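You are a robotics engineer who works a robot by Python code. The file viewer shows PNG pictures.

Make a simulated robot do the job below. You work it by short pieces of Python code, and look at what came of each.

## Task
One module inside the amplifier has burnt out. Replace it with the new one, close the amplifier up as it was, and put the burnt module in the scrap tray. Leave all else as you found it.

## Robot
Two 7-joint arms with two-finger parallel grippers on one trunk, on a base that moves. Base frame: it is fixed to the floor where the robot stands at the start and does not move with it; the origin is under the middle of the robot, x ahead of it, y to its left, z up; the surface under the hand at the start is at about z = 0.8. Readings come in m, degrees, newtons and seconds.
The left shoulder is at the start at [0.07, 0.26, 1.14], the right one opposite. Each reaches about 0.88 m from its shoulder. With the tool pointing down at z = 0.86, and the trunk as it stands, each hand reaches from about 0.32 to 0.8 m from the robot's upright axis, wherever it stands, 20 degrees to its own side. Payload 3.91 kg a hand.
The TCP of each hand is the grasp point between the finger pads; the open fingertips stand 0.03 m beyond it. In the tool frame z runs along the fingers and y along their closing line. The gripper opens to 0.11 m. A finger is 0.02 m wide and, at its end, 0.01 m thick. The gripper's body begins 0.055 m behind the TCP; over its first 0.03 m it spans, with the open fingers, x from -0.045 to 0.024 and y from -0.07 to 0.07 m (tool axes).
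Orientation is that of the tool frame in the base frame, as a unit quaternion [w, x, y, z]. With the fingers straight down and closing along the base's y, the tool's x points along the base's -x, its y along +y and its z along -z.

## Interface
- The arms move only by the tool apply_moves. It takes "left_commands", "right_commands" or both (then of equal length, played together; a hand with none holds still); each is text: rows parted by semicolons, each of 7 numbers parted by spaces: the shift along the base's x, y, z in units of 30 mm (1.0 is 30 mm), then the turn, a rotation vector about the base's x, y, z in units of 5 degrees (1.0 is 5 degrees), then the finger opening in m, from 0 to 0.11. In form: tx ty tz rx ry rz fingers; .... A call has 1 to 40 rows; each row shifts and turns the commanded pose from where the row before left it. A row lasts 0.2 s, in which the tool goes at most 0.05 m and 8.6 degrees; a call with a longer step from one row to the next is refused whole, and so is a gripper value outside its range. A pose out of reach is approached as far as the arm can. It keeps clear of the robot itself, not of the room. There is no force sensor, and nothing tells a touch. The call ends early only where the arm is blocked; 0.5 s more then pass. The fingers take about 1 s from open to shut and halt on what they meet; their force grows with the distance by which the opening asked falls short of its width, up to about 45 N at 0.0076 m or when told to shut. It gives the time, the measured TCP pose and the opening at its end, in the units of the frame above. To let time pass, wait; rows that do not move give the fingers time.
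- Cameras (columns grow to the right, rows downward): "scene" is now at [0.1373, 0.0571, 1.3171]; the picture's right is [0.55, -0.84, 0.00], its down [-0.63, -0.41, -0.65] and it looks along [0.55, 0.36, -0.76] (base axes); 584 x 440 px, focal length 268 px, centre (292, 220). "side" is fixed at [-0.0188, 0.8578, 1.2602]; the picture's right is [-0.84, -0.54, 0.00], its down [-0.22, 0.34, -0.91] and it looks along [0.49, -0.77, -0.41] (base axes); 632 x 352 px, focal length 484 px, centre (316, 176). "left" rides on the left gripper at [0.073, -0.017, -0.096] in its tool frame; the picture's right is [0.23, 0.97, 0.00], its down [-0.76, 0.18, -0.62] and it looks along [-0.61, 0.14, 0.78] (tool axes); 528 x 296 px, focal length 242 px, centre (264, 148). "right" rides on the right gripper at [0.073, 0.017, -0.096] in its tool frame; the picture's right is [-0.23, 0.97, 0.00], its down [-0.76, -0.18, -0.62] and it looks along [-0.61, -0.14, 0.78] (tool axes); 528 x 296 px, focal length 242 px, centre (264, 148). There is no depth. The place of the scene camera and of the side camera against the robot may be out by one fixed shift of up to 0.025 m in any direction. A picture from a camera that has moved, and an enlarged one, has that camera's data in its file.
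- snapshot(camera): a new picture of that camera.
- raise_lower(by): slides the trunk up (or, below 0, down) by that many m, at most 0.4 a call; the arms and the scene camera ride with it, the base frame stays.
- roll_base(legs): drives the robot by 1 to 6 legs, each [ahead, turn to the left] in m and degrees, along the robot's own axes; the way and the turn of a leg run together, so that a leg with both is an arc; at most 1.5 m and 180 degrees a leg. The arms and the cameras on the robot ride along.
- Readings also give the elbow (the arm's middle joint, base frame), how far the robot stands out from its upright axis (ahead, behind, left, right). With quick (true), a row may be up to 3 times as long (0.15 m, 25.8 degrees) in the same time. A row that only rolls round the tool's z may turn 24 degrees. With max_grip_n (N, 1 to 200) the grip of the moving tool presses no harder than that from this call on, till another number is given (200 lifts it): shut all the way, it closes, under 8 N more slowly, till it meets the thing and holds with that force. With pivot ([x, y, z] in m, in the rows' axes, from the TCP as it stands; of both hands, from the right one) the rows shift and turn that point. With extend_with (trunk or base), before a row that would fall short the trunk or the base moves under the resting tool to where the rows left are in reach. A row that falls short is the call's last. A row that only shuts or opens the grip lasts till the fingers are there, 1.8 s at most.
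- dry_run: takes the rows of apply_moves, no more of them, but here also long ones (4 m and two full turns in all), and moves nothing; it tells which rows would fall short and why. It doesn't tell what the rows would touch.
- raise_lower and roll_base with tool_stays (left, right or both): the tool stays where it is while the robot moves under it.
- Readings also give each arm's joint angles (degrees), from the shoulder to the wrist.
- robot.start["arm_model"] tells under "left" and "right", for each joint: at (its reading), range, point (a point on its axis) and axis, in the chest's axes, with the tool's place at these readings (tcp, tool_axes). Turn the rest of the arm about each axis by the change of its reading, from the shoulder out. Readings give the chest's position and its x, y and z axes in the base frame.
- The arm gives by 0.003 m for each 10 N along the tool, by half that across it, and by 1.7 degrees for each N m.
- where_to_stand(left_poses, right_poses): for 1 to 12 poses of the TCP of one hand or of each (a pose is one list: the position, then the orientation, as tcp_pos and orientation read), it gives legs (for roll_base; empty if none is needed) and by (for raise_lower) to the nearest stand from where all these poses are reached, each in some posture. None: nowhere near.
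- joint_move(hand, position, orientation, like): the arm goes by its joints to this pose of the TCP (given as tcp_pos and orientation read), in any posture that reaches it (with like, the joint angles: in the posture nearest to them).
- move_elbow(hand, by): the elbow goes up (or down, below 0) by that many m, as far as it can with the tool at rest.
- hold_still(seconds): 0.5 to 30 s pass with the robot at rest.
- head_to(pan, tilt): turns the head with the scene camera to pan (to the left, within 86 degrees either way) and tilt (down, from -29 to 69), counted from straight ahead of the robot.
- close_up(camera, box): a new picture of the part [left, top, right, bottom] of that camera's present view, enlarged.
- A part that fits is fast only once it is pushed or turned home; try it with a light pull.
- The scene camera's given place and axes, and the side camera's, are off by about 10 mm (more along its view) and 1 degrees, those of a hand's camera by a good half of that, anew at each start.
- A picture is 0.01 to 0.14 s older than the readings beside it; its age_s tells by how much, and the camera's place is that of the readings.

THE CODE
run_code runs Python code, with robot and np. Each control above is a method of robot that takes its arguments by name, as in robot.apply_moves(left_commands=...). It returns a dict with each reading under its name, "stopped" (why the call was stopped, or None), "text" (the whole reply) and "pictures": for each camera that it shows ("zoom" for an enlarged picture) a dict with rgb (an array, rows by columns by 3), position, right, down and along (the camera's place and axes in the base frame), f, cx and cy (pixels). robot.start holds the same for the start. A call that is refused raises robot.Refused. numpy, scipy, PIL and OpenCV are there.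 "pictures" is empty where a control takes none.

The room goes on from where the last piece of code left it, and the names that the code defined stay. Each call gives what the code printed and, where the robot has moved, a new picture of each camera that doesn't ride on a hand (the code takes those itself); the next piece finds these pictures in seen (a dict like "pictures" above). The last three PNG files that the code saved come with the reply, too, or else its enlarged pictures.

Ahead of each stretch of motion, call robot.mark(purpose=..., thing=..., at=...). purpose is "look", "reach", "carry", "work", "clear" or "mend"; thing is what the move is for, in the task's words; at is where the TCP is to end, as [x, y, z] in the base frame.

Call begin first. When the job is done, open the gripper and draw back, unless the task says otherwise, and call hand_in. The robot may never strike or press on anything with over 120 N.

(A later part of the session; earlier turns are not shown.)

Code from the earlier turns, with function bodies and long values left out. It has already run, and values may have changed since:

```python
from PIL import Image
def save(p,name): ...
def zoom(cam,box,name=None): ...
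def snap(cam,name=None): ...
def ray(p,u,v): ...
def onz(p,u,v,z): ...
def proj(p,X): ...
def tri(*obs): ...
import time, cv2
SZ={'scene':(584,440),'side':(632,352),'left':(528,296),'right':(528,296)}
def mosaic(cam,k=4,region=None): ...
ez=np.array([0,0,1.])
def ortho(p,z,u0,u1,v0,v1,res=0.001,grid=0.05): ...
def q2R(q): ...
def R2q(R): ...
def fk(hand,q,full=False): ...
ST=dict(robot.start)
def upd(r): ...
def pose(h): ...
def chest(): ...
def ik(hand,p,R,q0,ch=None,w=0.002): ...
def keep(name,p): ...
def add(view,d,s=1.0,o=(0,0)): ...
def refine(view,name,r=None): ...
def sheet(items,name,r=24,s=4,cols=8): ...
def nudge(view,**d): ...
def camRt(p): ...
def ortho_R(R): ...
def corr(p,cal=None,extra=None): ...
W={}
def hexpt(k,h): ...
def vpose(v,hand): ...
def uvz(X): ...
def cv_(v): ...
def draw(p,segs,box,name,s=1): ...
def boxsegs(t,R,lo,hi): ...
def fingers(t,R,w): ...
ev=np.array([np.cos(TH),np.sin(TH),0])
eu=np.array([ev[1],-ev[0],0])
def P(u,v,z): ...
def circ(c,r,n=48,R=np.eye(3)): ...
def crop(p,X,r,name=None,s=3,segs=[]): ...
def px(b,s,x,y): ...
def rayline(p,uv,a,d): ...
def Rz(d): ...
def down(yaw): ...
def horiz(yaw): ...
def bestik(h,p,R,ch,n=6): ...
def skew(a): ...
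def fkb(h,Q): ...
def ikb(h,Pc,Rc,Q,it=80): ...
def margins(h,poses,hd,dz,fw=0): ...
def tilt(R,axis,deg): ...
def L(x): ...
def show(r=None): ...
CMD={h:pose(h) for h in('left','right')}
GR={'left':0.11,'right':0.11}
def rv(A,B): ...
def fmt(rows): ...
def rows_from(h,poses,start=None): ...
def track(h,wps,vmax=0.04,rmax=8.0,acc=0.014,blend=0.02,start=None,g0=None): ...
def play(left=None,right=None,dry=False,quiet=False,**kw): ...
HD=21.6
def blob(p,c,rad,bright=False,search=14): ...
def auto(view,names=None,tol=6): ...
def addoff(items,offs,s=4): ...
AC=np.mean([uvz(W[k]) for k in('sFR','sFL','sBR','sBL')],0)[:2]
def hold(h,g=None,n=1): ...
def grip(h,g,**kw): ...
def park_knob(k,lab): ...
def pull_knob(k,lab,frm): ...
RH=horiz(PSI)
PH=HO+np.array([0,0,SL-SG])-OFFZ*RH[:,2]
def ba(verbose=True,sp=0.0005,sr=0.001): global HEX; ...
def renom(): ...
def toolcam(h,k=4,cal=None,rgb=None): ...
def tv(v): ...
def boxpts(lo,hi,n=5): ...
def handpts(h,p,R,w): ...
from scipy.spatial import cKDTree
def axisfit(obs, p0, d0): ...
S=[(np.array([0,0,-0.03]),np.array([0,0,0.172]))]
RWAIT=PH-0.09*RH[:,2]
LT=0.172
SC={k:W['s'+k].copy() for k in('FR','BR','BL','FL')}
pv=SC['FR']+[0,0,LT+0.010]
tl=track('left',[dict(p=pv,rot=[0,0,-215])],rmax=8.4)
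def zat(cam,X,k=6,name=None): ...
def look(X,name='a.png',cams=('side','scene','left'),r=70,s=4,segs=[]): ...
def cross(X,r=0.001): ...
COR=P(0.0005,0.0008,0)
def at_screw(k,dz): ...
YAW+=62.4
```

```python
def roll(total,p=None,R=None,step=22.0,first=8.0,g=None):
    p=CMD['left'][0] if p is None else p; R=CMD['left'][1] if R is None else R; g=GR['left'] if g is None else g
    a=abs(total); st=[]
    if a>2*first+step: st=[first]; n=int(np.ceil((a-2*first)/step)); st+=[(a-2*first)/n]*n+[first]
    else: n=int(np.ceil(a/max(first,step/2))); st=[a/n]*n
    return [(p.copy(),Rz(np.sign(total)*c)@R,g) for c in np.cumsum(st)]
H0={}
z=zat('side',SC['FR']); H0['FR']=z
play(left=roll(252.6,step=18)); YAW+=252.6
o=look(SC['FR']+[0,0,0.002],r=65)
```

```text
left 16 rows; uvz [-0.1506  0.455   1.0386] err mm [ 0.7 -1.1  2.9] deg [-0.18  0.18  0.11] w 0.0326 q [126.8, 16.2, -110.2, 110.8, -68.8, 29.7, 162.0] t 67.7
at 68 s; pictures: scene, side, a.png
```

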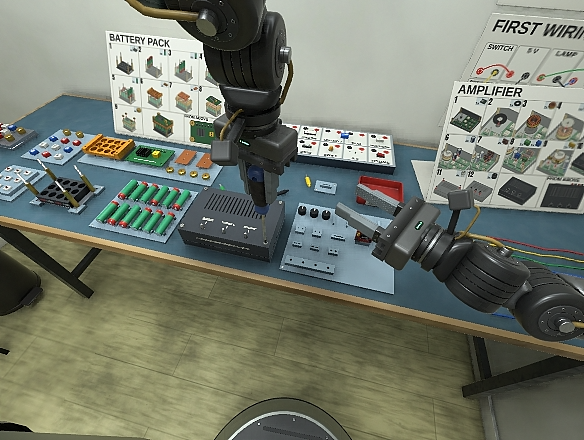

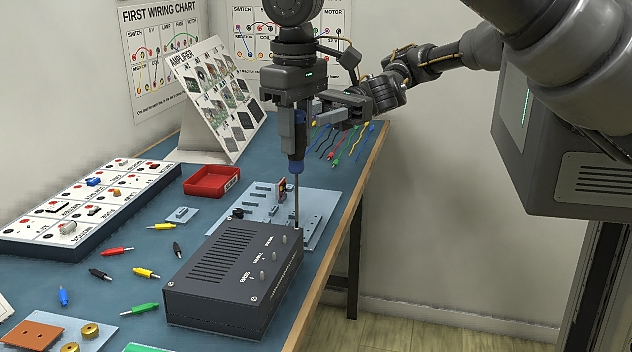

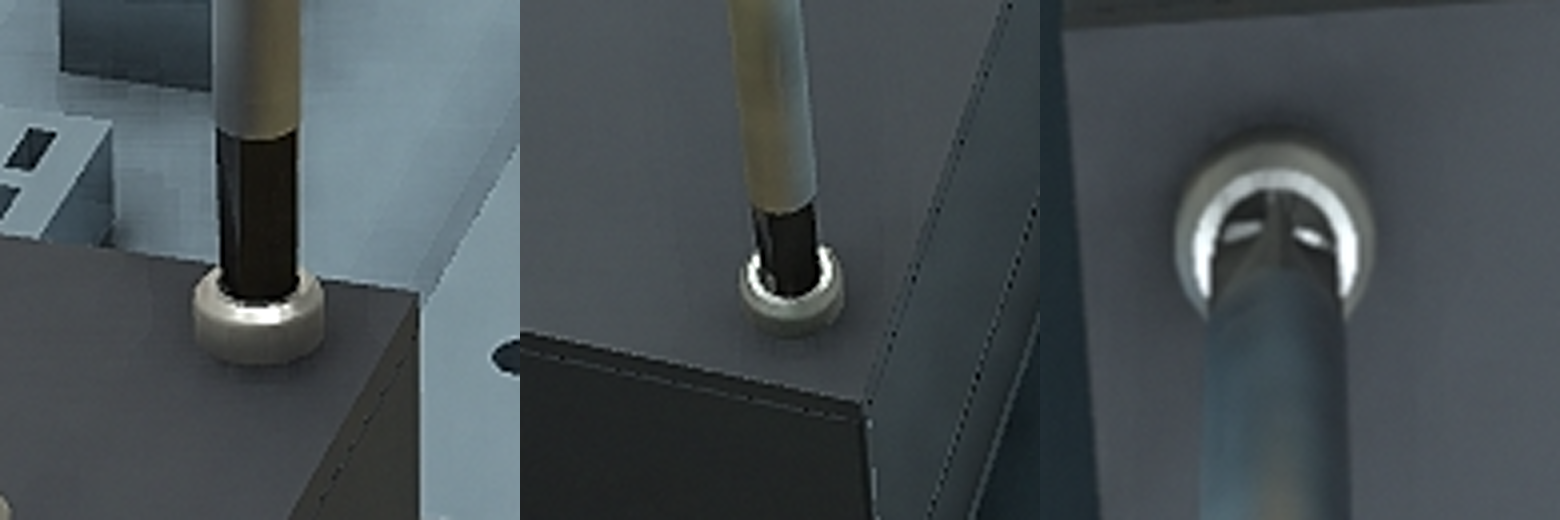

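```python
def headstrip(k,z=None,s=6):
    # side view resampled on a vertical plane through the screw, 0.1 mm per pixel
    z=zat('side',SC[k]) if z is None else z
    d=SC[k]-z['position']; d[2]=0; d/=np.linalg.norm(d); rt=np.cross(d,ez)
    xs=np.arange(-80,81)*1e-4; zs=np.arange(140,-91,-1)*1e-4
    X=SC[k]+xs[None,:,None]*rt+zs[:,None,None]*ez; dd=X-z['position']; zz=dd@z['along']
    mx=(z['cx']+z['f']*(dd@z['right'])/zz-0.5).astype(np.float32); my=(z['cy']+z['f']*(dd@z['down'])/zz-0.5).astype(np.float32)
    return cv2.remap(z['rgb'],mx,my,cv2.INTER_CUBIC)
def strips(L_,name='a.png',s=2):
    T=[]
    for lab,im in L_:
        im=cv2.resize(im,None,fx=s,fy=s,interpolation=cv2.INTER_CUBIC)
        for mm in range(-8,14,2):
            y=int((140-mm*10+0.5)*s); cv2.line(im,(0,y),(14 if mm else 30,y),(255,255,0),1); cv2.putText(im,str(mm),(16,y+4),0,0.35,(255,255,0),1)
        cv2.putText(im,str(lab),(60,14),0,0.5,(255,0,255),1); T.append(im)
    rows=[T[i:i+5] for i in range(0,len(T),5)]
    for r_ in rows:
        while len(rows)>1 and len(r_)<5: r_.append(np.zeros_like(T[0]))
    Image.fromarray(np.vstack([np.hstack(r_) for r_ in rows])).save(name)
HS=[('0',headstrip('FR',H0['FR'])),('253',headstrip('FR'))]
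def vmove(p_to,n,R=None,p=None):
    p=CMD['left'][0] if p is None else p; R=CMD['left'][1] if R is None else R
    return [(p+(p_to-p)*(i+1)/n,R.copy(),GR['left']) for i in range(n)]
up=vmove(at_screw('FR',0.004),2); up+=up[-1:]
rw=roll(-270,p=up[-1][0],R=up[-1][1],step=23.5,first=14)
play(left=up+rw); YAW-=270
HS.append(('lifted',headstrip('FR')))
o=look(SC['FR']+[0,0,0.002],'b.png',r=65)
dn=vmove(at_screw('FR',-0.0048),3); dn+=dn[-1:]
tn=roll(270,p=dn[-1][0],R=dn[-1][1],step=22)
play(left=dn+tn); YAW+=270
HS.append(('523',headstrip('FR')))
strips(HS)
```

```text
left 16 rows; uvz [-0.1505  0.456   1.0464] err mm [ 0.8 -0.   1.4] deg [ 0.26  0.   -0.16] w 0.0326 q [138.0, 11.6, -126.5, 112.4, -49.6, 34.3, -104.0] t 71.3
left 18 rows; uvz [-0.1509  0.4558  1.0388] err mm [ 0.4 -0.2  2.6] deg [0.07 0.22 0.46] w 0.0326 q [125.8, 16.5, -108.6, 110.8, -70.6, 29.1, 162.2] t 75.4
at 75 s; pictures: scene, side, b.png, a.png
```

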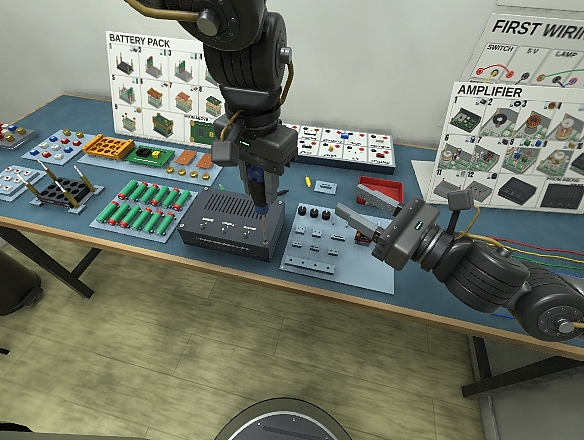

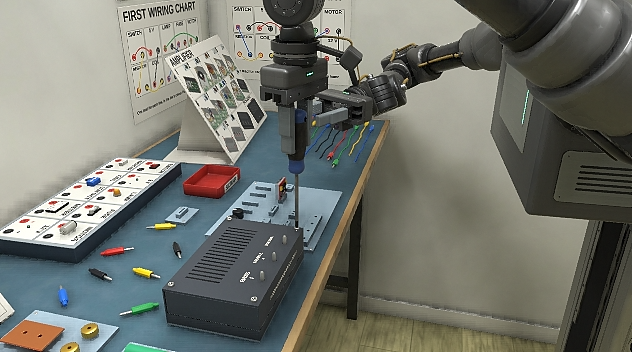

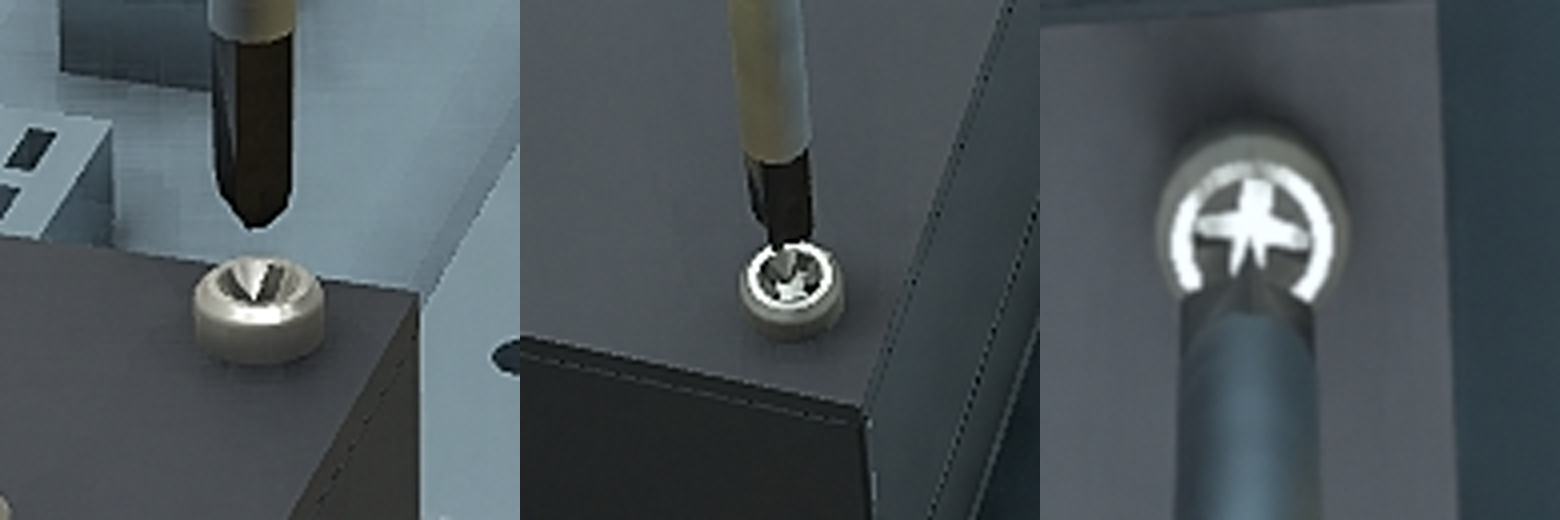

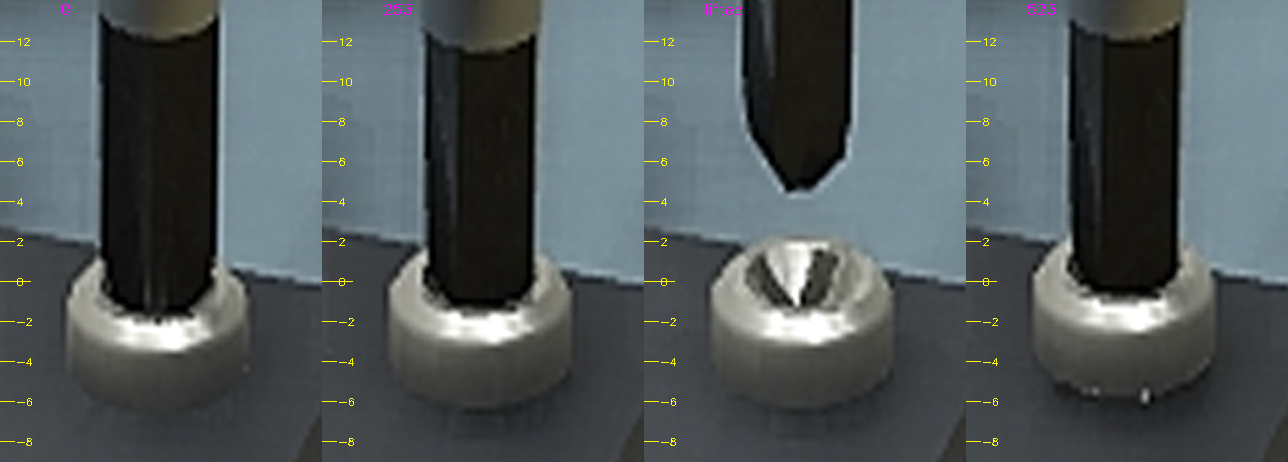

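```python
def headz(im,ref):
    a=cv2.cvtColor(im,cv2.COLOR_RGB2GRAY).astype(np.float32); b=cv2.cvtColor(ref,cv2.COLOR_RGB2GRAY).astype(np.float32)
    T=b[152:195,30:131]; m=cv2.matchTemplate(a[:,15:146],T,cv2.TM_CCOEFF_NORMED); iy,ix=np.unravel_index(m.argmax(),m.shape)
    return round((152-iy)*0.1,2),round((ix-15)*0.1,2),round(float(m.max()),2)
REF=HS[2][1]
def hz(k,im=None):
    im=headstrip(k) if im is None else im; a=headz(im,REF); return a[0]+0.5,a[1],a[2]
print([hz('FR',im) for _,im in HS])
TURN={'FR':523}
def rewind(k,rise,ang=-270,clear=0.0035):
    global YAW
    up=vmove(at_screw(k,rise+clear),2); up+=up[-1:]
    play(left=up+roll(ang,p=up[-1][0],R=up[-1][1],step=23.5,first=17.5),quiet=True); YAW+=ang
def stroke(k,rise,ang=270,press=0.0048,step=22):
    global YAW
    dn=vmove(at_screw(k,rise-press),3); dn+=dn[-1:]
    play(left=dn+roll(ang,p=dn[-1][0],R=dn[-1][1],step=step,first=10),quiet=True); YAW+=ang; TURN[k]=TURN.get(k,0)+ang
rise=0.00105; HS=[]
for i in range(2):
    rewind('FR',rise); im=headstrip('FR'); a=hz('FR',im); HS.append(('lift',im)); print('lifted',a)
    if abs(a[0]/1000-rise)>0.0006: break
    stroke('FR',rise); im=headstrip('FR'); a=hz('FR',im); HS.append((TURN['FR'],im)); print(TURN['FR'],a,ST['left_joint angles'],ST['t'])
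    if a[0]/1000-rise<0.0003: break
    rise=a[0]/1000
strips(HS)
```

```text
[(np.float64(0.09999999999999998), np.float64(0.0), 0.98), (np.float64(0.4), np.float64(0.0), 0.98), (np.float64(0.5), np.float64(0.0), 1.0), (np.float64(1.0), np.float64(0.0), 0.97)]
lifted (np.float64(1.1), np.float64(0.0), 0.99)
793 (np.float64(1.6), np.float64(0.0), 0.96) [126.6, 16.4, -109.5, 111.0, -69.5, 29.5, 162.1] 82.9
lifted (np.float64(1.7), np.float64(0.0), 0.99)
1063 (np.float64(2.2), np.float64(0.0), 0.96) [125.4, 16.6, -107.9, 110.4, -71.5, 29.3, 161.5] 90.7
at 91 s; pictures: scene, side, a.png
```

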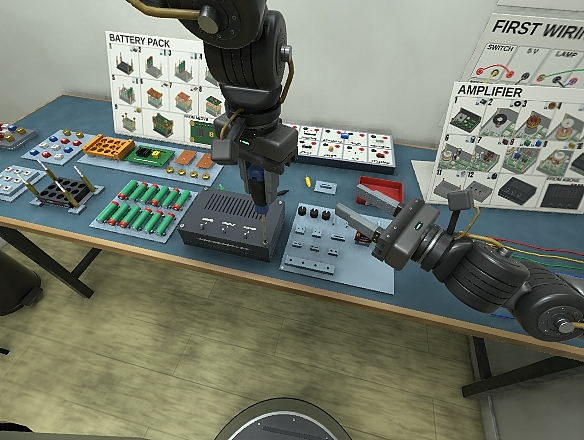

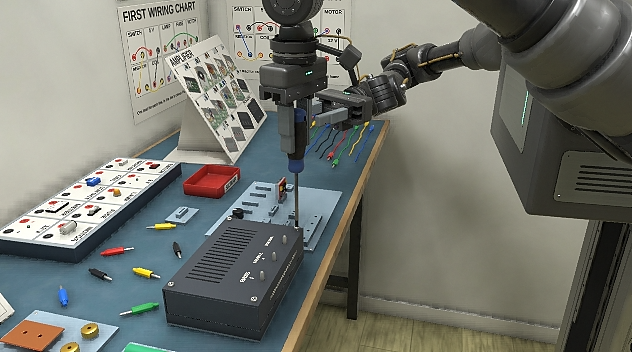

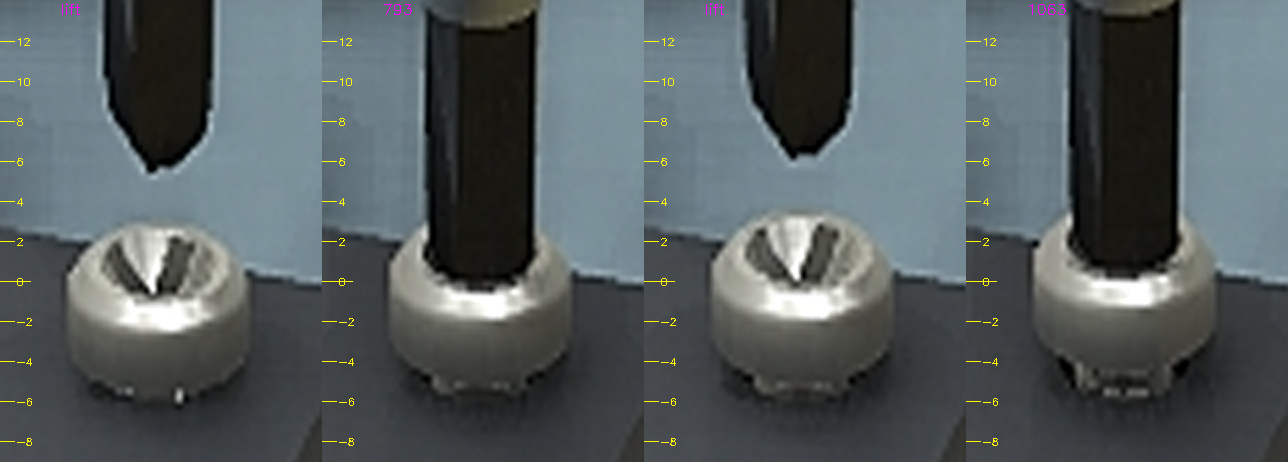

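```python
HS=[]
for i in range(3):
    rewind('FR',rise); im=headstrip('FR'); a=hz('FR',im); HS.append(('lift',im)); print('lifted',a)
    if abs(a[0]/1000-rise)>0.0006 or a[2]<0.85: break
    stroke('FR',rise); im=headstrip('FR'); a=hz('FR',im); HS.append((TURN['FR'],im)); print(TURN['FR'],a,ST['left_joint angles'],ST['t'])
    if a[0]/1000-rise<0.00035: break
    rise=a[0]/1000
strips(HS)
```

```text
lifted (np.float64(2.3), np.float64(0.0), 0.98)
1333 (np.float64(2.8), np.float64(-0.1), 0.94) [126.3, 16.7, -108.8, 110.9, -70.3, 29.4, 162.1] 98.1
lifted (np.float64(2.9), np.float64(0.0), 0.97)
1603 (np.float64(3.1), np.float64(-0.2), 0.94) [125.4, 16.8, -107.2, 110.6, -72.0, 29.2, 161.6] 105.6
at 106 s; pictures: scene, side, a.png
```

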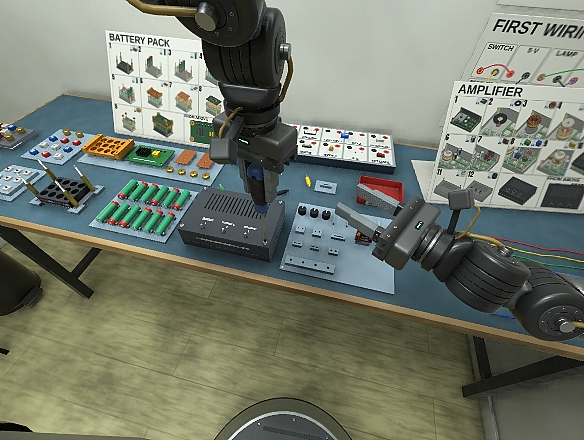

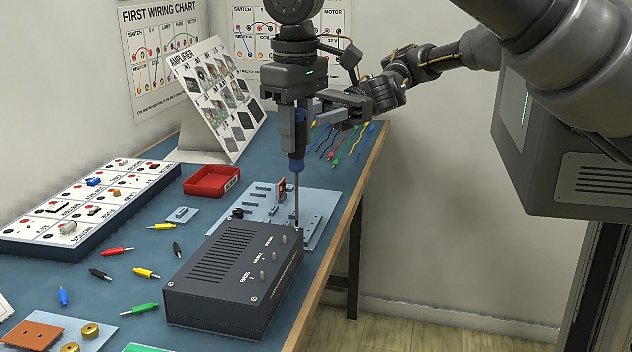

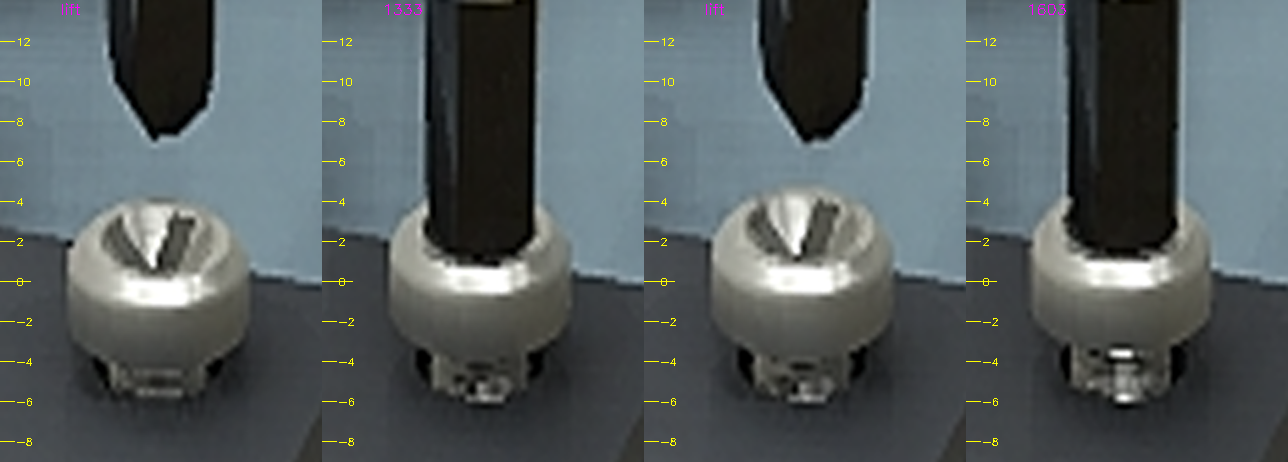

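```python
play(left=track('left',[dict(p=at_screw('FR',0.003+0.016),v=0.005)]))
im=headstrip('FR'); print(hz('FR',im))
o=look(SC['FR']+[0,0,0.010],'a.png',r=80,s=3)
```

```text
left 5 rows; uvz [-0.1506  0.4559  1.0604] err mm [ 0.8 -0.1  0.4] deg [ 0.03  0.11 -0.23] w 0.0326 q [129.5, 16.1, -110.0, 109.6, -69.5, 32.8, 160.7] t 107.0
(np.float64(3.1), np.float64(-0.2), 0.96)
at 107 s; pictures: scene, side, a.png
```

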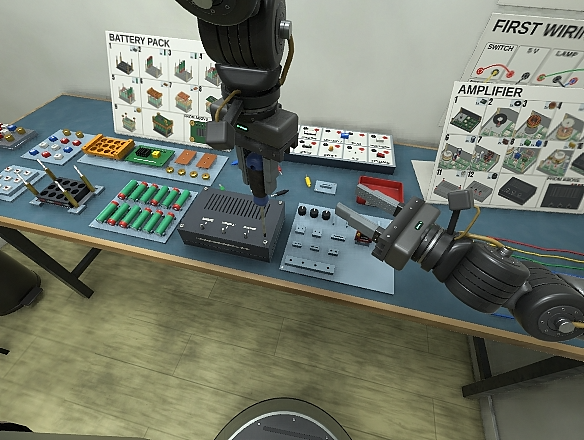

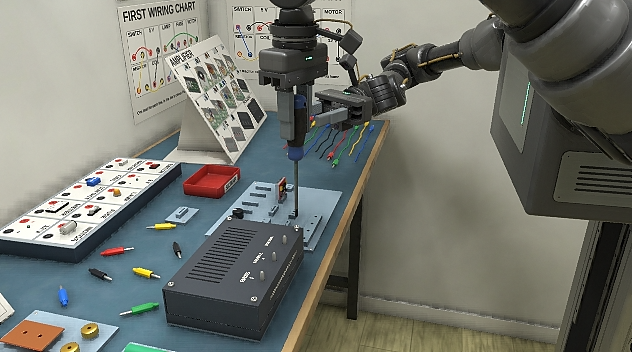

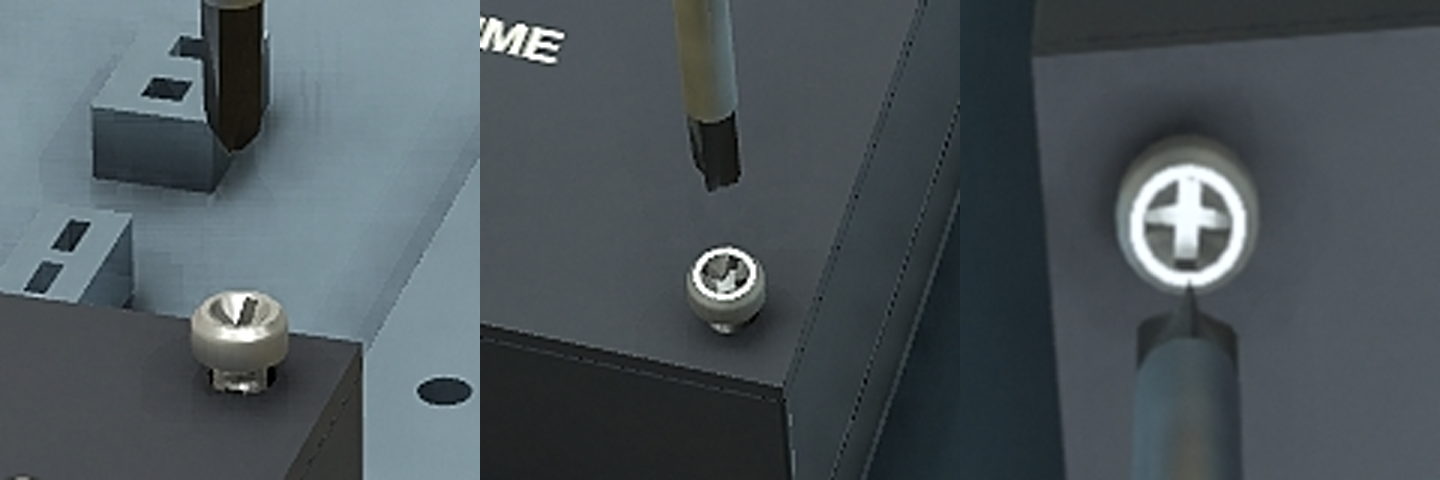

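```python
def goto_screw(k,yaw,dz=0.008,via=None):
    global YAW
    p=at_screw(k,dz); robot.mark(purpose='carry',thing='screwdriver to the %s cover screw'%NM[k],at=L(p))
    d=yaw-YAW; p0=CMD['left'][0]
    if via is None: w=[dict(p=p,rot=[0,0,d])]
    else:
        l=np.r_[np.linalg.norm(np.diff(np.array([p0]+via+[p]),axis=0),axis=1)]; fr=l/l.sum()
        w=[dict(p=x,rot=[0,0,d*f]) for x,f in zip(via+[p],fr)]
    play(left=track('left',w,rmax=21,vmax=0.03,acc=0.01,blend=0.008),quick=True); YAW=yaw
NM=dict(FR='front right',BR='back right',BL='back left',FL='front left')
for k in SC: print(k,margins('left',[(at_screw(k,0),down(-100))],HD,0))
goto_screw('BR',-252.6)
o=look(SC['BR']+[0,0,0.005],r=65,segs=cross(SC['BR'],0.002)+cross(SC['BR']+[0,0,0.0086]))
```

```text
FR (array([25.0912]), array([[ 132.4709,   14.474 , -119.0132,  111.8021,  -58.9088,   31.9485,
          63.9807]]))
BR (array([19.775]), array([[ 125.5973,    4.2744, -127.225 ,   78.8848,  -63.4177,   41.1466,
          40.9287]]))
BL (array([13.7576]), array([[ 126.5127,   23.238 , -133.2424,   79.1637,  -70.1002,   37.4917,
          18.0975]]))
FL (array([15.5398]), array([[ 136.6454,   37.2173, -129.8366,  112.8631,  -68.4602,   29.6156,
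          36.8281]]))
left 15 rows; uvz [-0.1508  0.5767  1.0489] err mm [ 0.1 -1.1  0.4] deg [-0.16  0.02  0.01] w 0.0326 q [127.4, 3.1, -129.4, 78.5, -61.5, 43.6, -111.2] t 110.5
at 111 s; pictures: scene, side, a.png
```

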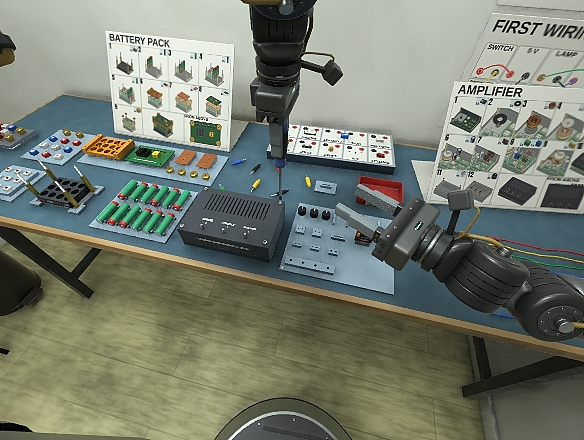

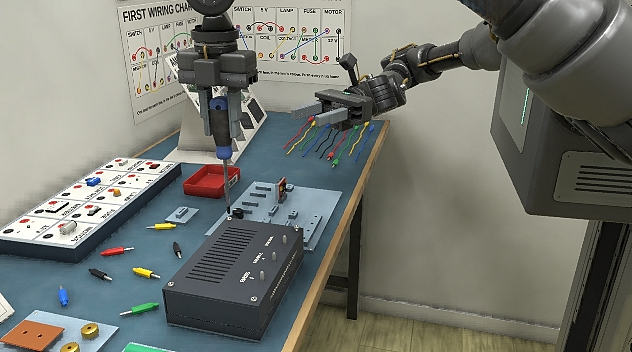

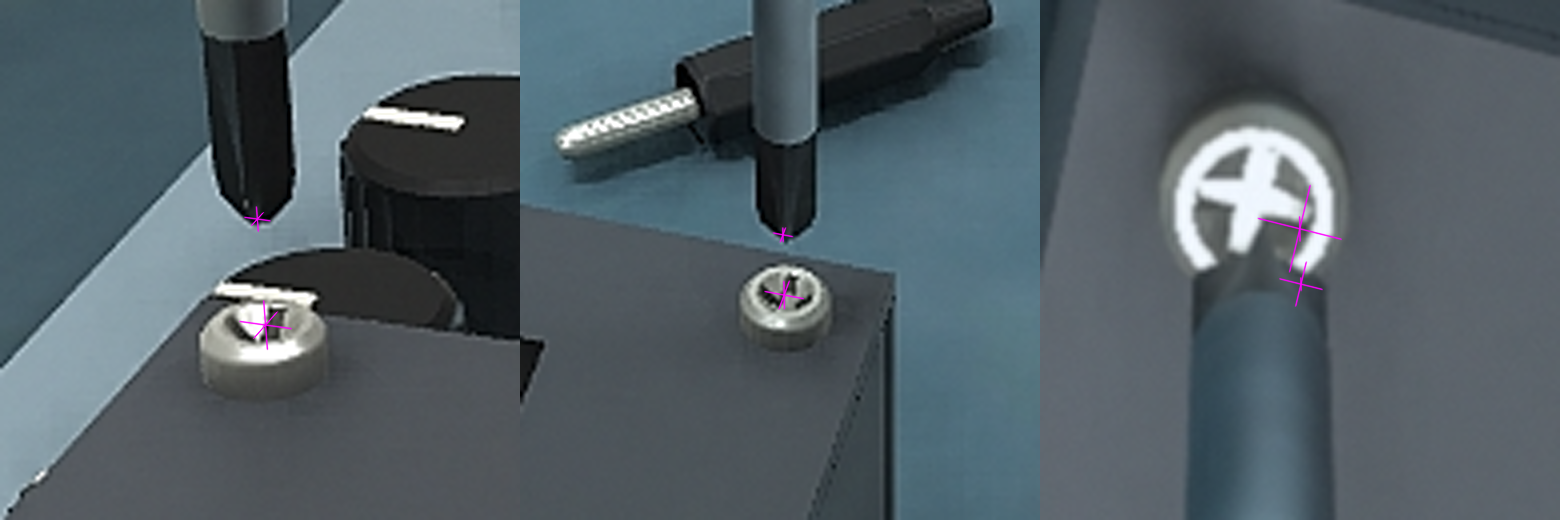

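```python
REFS={}; LOG={}
def hzk(k,im=None):
    im=headstrip(k) if im is None else im; return tuple(float(x) for x in headz(im,REFS[k]))
def unscrew(k,angs):
    REFS[k]=headstrip(k); HS=[(k,REFS[k])]; rise=0; LOG[k]=[]
    robot.mark(purpose='work',thing='%s cover screw: unscrew it'%NM[k],at=L(at_screw(k,-0.005)))
    for i,a_ in enumerate(angs):
        if i: rewind(k,rise,-a_)
        stroke(k,rise,a_,press=0.0053 if i==0 else 0.0048)
        im=headstrip(k); a=hzk(k,im); HS.append((TURN[k],im)); LOG[k].append(a); print(k,TURN[k],a,ST['left_joint angles'][6],ST['t'])
        exp=min(TURN[k]/360*0.78,3.1)
        if abs(a[0]-exp)>0.45: print('unexpected'); break
        rise=a[0]/1000
    strips(HS)
unscrew('BR',[270]*6)
```

```text
BR 270 (0.3, 0.0, 0.98) 154.4 114.5
BR 540 (0.9, 0.0, 0.97) 154.3 122.3
BR 810 (1.5, 0.0, 0.97) 154.4 130.0
BR 1080 (2.1, 0.0, 0.96) 154.0 137.6
BR 1350 (2.6, -0.1, 0.95) 154.2 145.3
BR 1620 (3.0, 0.4, 0.95) 154.0 153.1
at 153 s; pictures: scene, side, a.png
```

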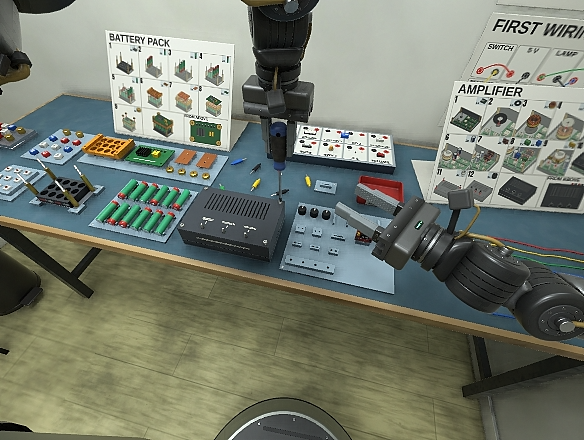

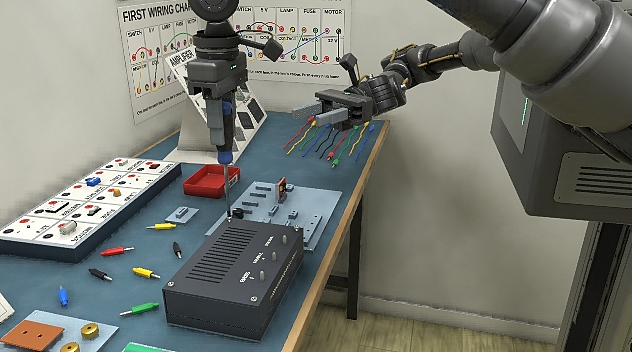

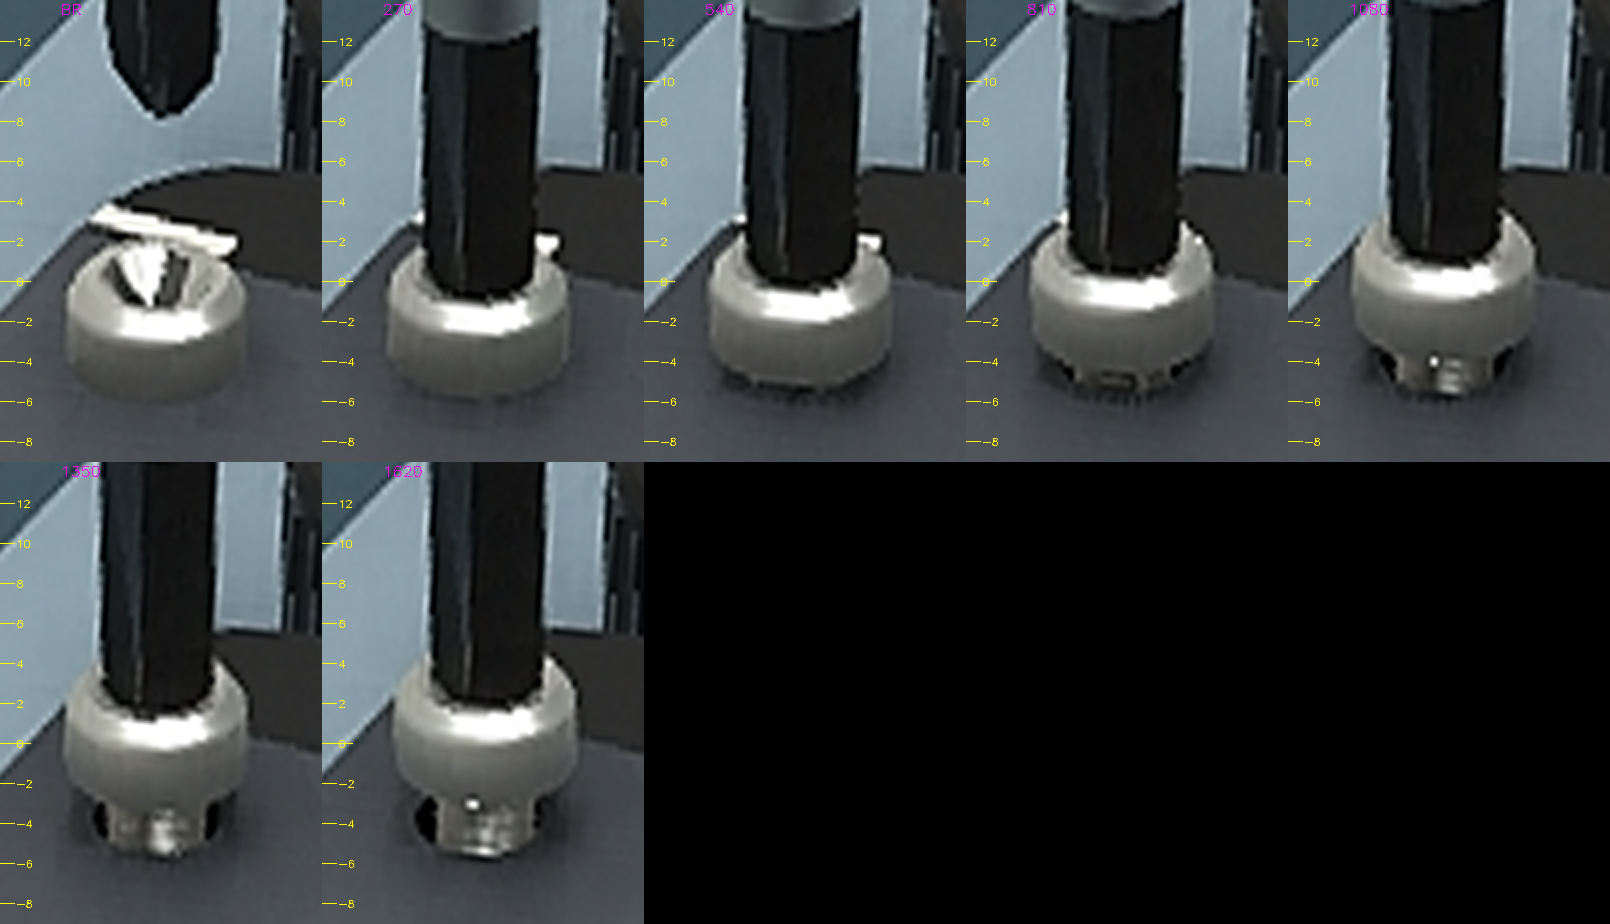

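```python
def next_screw(prev,k,yaw,rise=0.003,dz=0.008):
    global YAW
    p=at_screw(k,dz); robot.mark(purpose='carry',thing='screwdriver to the %s cover screw'%NM[k],at=L(p))
    up=vmove(at_screw(prev,rise+0.008),3)
    t=track('left',[dict(p=p,rot=[0,0,yaw-YAW])],rmax=21,vmax=0.03,acc=0.01,start=up[-1][:2])
    play(left=up+t,quick=True); YAW=yaw
next_screw('BR','BL',-252.6)
o=look(SC['BL']+[0,0,0.005],r=65,segs=cross(SC['BL'],0.002)+cross(SC['BL']+[0,0,0.0086]))
print(hzk('BR'))
```

```text
left 19 rows; uvz [-0.3435  0.5767  1.0499] err mm [-0.8 -1.3  0.9] deg [-0.12 -0.23 -0.15] w 0.0327 q [127.8, 22.1, -135.0, 78.6, -69.2, 39.7, -134.9] t 157.4
(3.4, 0.1, 0.97)
at 157 s; pictures: scene, side, a.png
```

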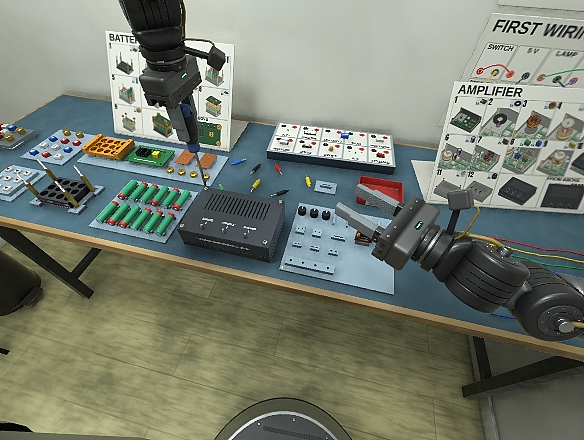

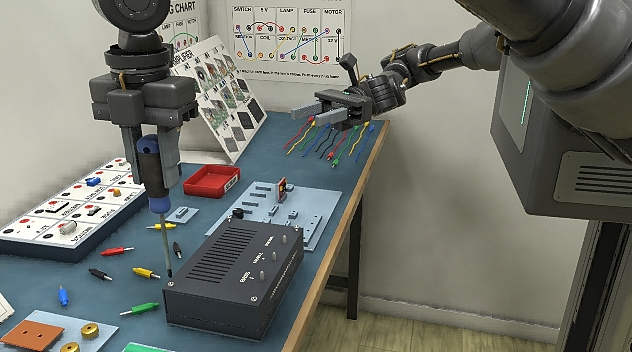

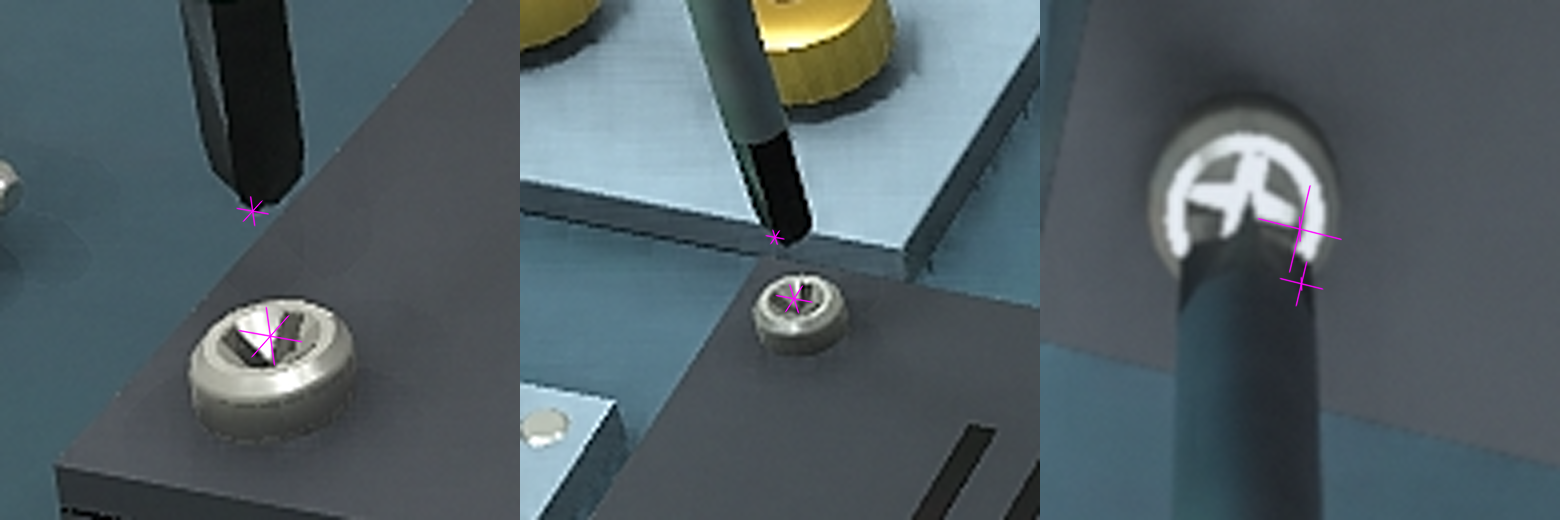

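```python
def plane(z,C,a,b,n=120,res=1e-4):
    xs=np.arange(-n,n+1)*res; X=C+xs[None,:,None]*a-xs[:,None,None]*b; dd=X-z['position']; zz=dd@z['along']
    mx=(z['cx']+z['f']*(dd@z['right'])/zz-0.5).astype(np.float32); my=(z['cy']+z['f']*(dd@z['down'])/zz-0.5).astype(np.float32)
    return cv2.remap(z['rgb'],mx,my,cv2.INTER_CUBIC)
def gray(im): return cv2.cvtColor(im,cv2.COLOR_RGB2GRAY).astype(np.float32)
def viewaxes(z,C):
    d=C-z['position']; d/=np.linalg.norm(d); a=np.cross(d,ez); a/=np.linalg.norm(a); return a,np.cross(a,d)
def match(A,B,sl):
    m=cv2.matchTemplate(gray(B),gray(A)[sl],cv2.TM_CCOEFF_NORMED); iy,ix=np.unravel_index(m.argmax(),m.shape)
    return np.array([ix-sl[1].start,-(iy-sl[0].start)])*1e-4,m.max()
def head3d(k,refs=('si0','sc1'),name=None):
    Aq=[];bq=[];T=[]
    for cam,rf in zip(('side','scene'),refs):
        z=zat(cam,SC[k]); z0=cv_(rf); a,b=viewaxes(z,SC[k])
        I0=plane(z0,SC[k],a,b); I1=plane(z,SC[k],a,b); T+=[I0,I1]
        d,c=match(I0,I1,(slice(88,165),slice(72,169)))
        reg=np.zeros(2)
        if cam=='scene':
            C=P(AC[0]+np.sign(uvz(SC[k])[0]-AC[0])*0.055,AC[1]+(0.04 if k[0]=='B' else -0.01),0.865)
            z2=zat(cam,C); reg,c2=match(plane(z0,C,a,b,200),plane(z2,C,a,b,200),(slice(25,376),slice(25,376)))
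        Aq+=[a,b]; bq+=list(d-reg); print(k,cam,d*1000,reg*1000,round(float(c),2))
    x,res,_,_=np.linalg.lstsq(np.array(Aq),np.array(bq),rcond=None); print(k,'shift uvz mm',uvz(x)*1000,'res',np.sqrt(res)*1000)
    return np.hstack(T)
Image.fromarray(np.vstack([head3d('FR'),head3d('BR'),head3d('FL')])).resize((1446,1084)).save('a.png')
```

```text
FR side [0.  2.6] [0. 0.] 0.83
FR scene [-0.2  2. ] [0.1 0. ] 0.89
FR shift uvz mm [-0.3316 -0.0466  3.2397] res [0.0977]
BR side [-0.1  3. ] [0. 0.] 0.71
BR scene [0.4 2.1] [0.1 0. ] 0.9
BR shift uvz mm [0.2938 0.1695 3.1232] res [0.1707]
FL side [0. 0.] [0. 0.] 0.96
FL scene [0.1 0. ] [0.1 0. ] 0.91
FL shift uvz mm [0. 0. 0.] res [0.]
at 157 s; pictures: a.png
```

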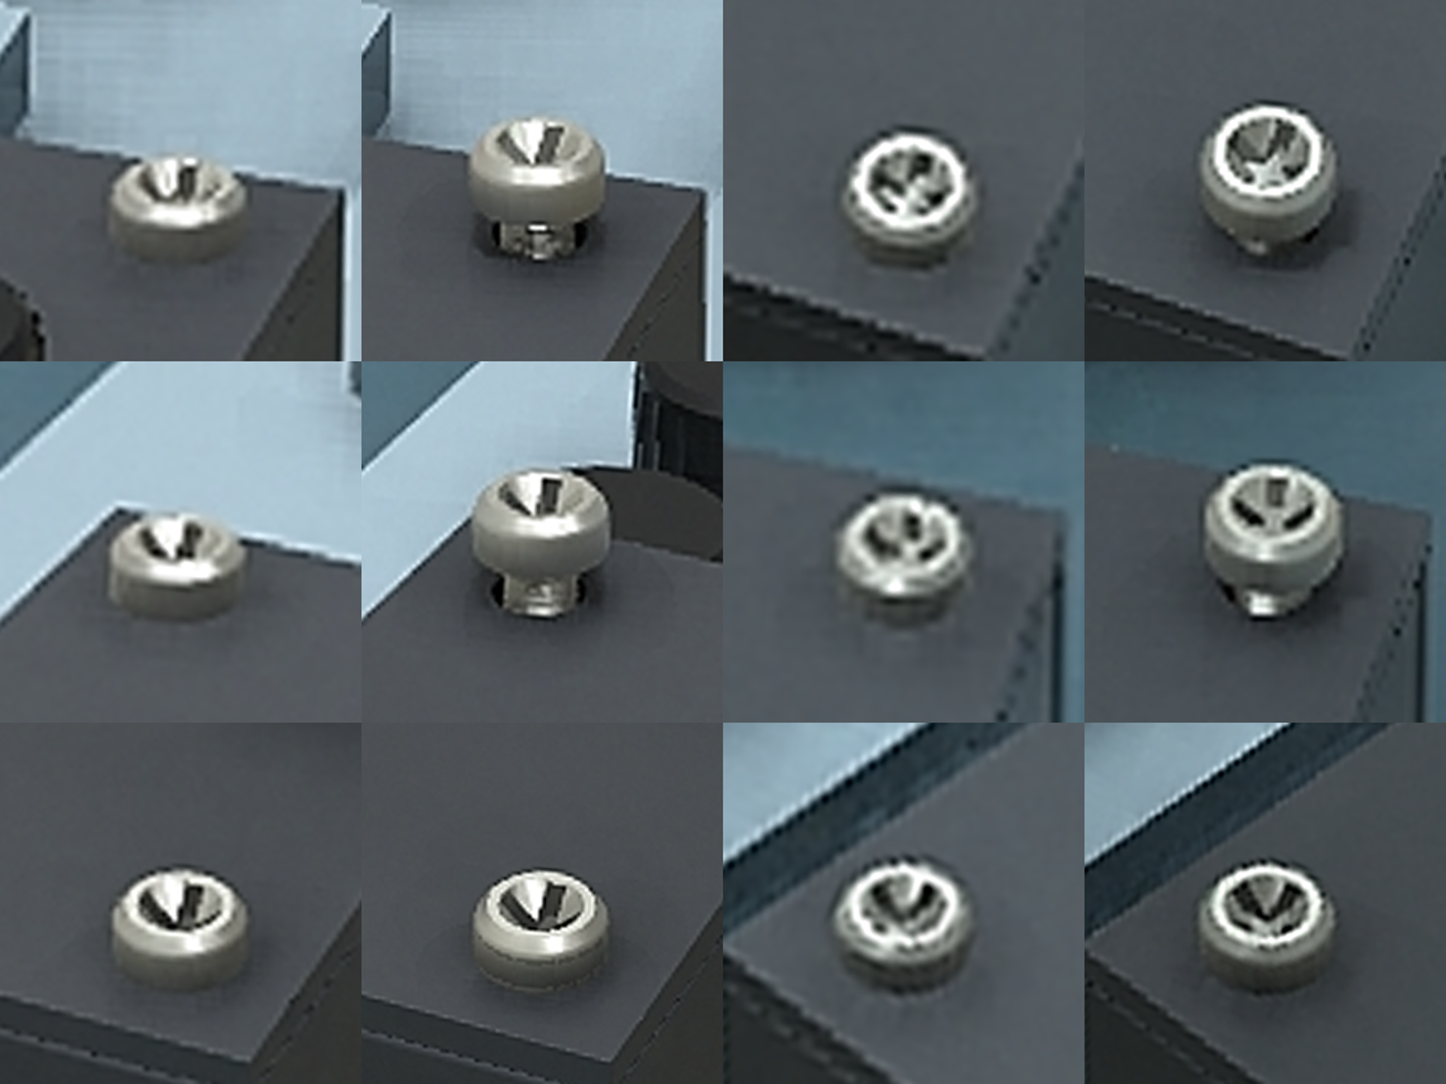

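```python
unscrew('BL',[270]*5+[180])
assert TURN['BL']==1530
next_screw('BL','FL',-252.6)
o=look(SC['FL']+[0,0,0.005],'b.png',r=65,segs=cross(SC['FL'],0.002)+cross(SC['FL']+[0,0,0.0086]))
Image.fromarray(head3d('BL')).save('c.png')
```

```text
BL 270 (0.5, 0.0, 0.88) 133.2 161.4
BL 540 (1.0, 0.0, 0.88) 133.6 168.9
BL 810 (1.5, 0.0, 0.87) 133.8 176.4
BL 1080 (2.1, -0.1, 0.87) 132.9 183.9
BL 1350 (2.7, -0.1, 0.84) 133.3 191.5
BL 1530 (3.3, -0.2, 0.84) 132.6 197.5
left 19 rows; uvz [-0.3432  0.4554  1.05  ] err mm [-0.5 -0.9  1. ] deg [ 0.07 -0.09 -0.57] w 0.0327 q [137.7, 36.8, -129.7, 112.5, -68.7, 30.8, -116.6] t 201.8
BL side [-0.4  2.8] [0. 0.] 0.89
BL scene [0.3 2.5] [ 0.  -0.1] 0.89
BL shift uvz mm [0.0339 0.4874 3.1662] res [0.0444]
at 202 s; pictures: scene, side, a.png, b.png, c.png
```

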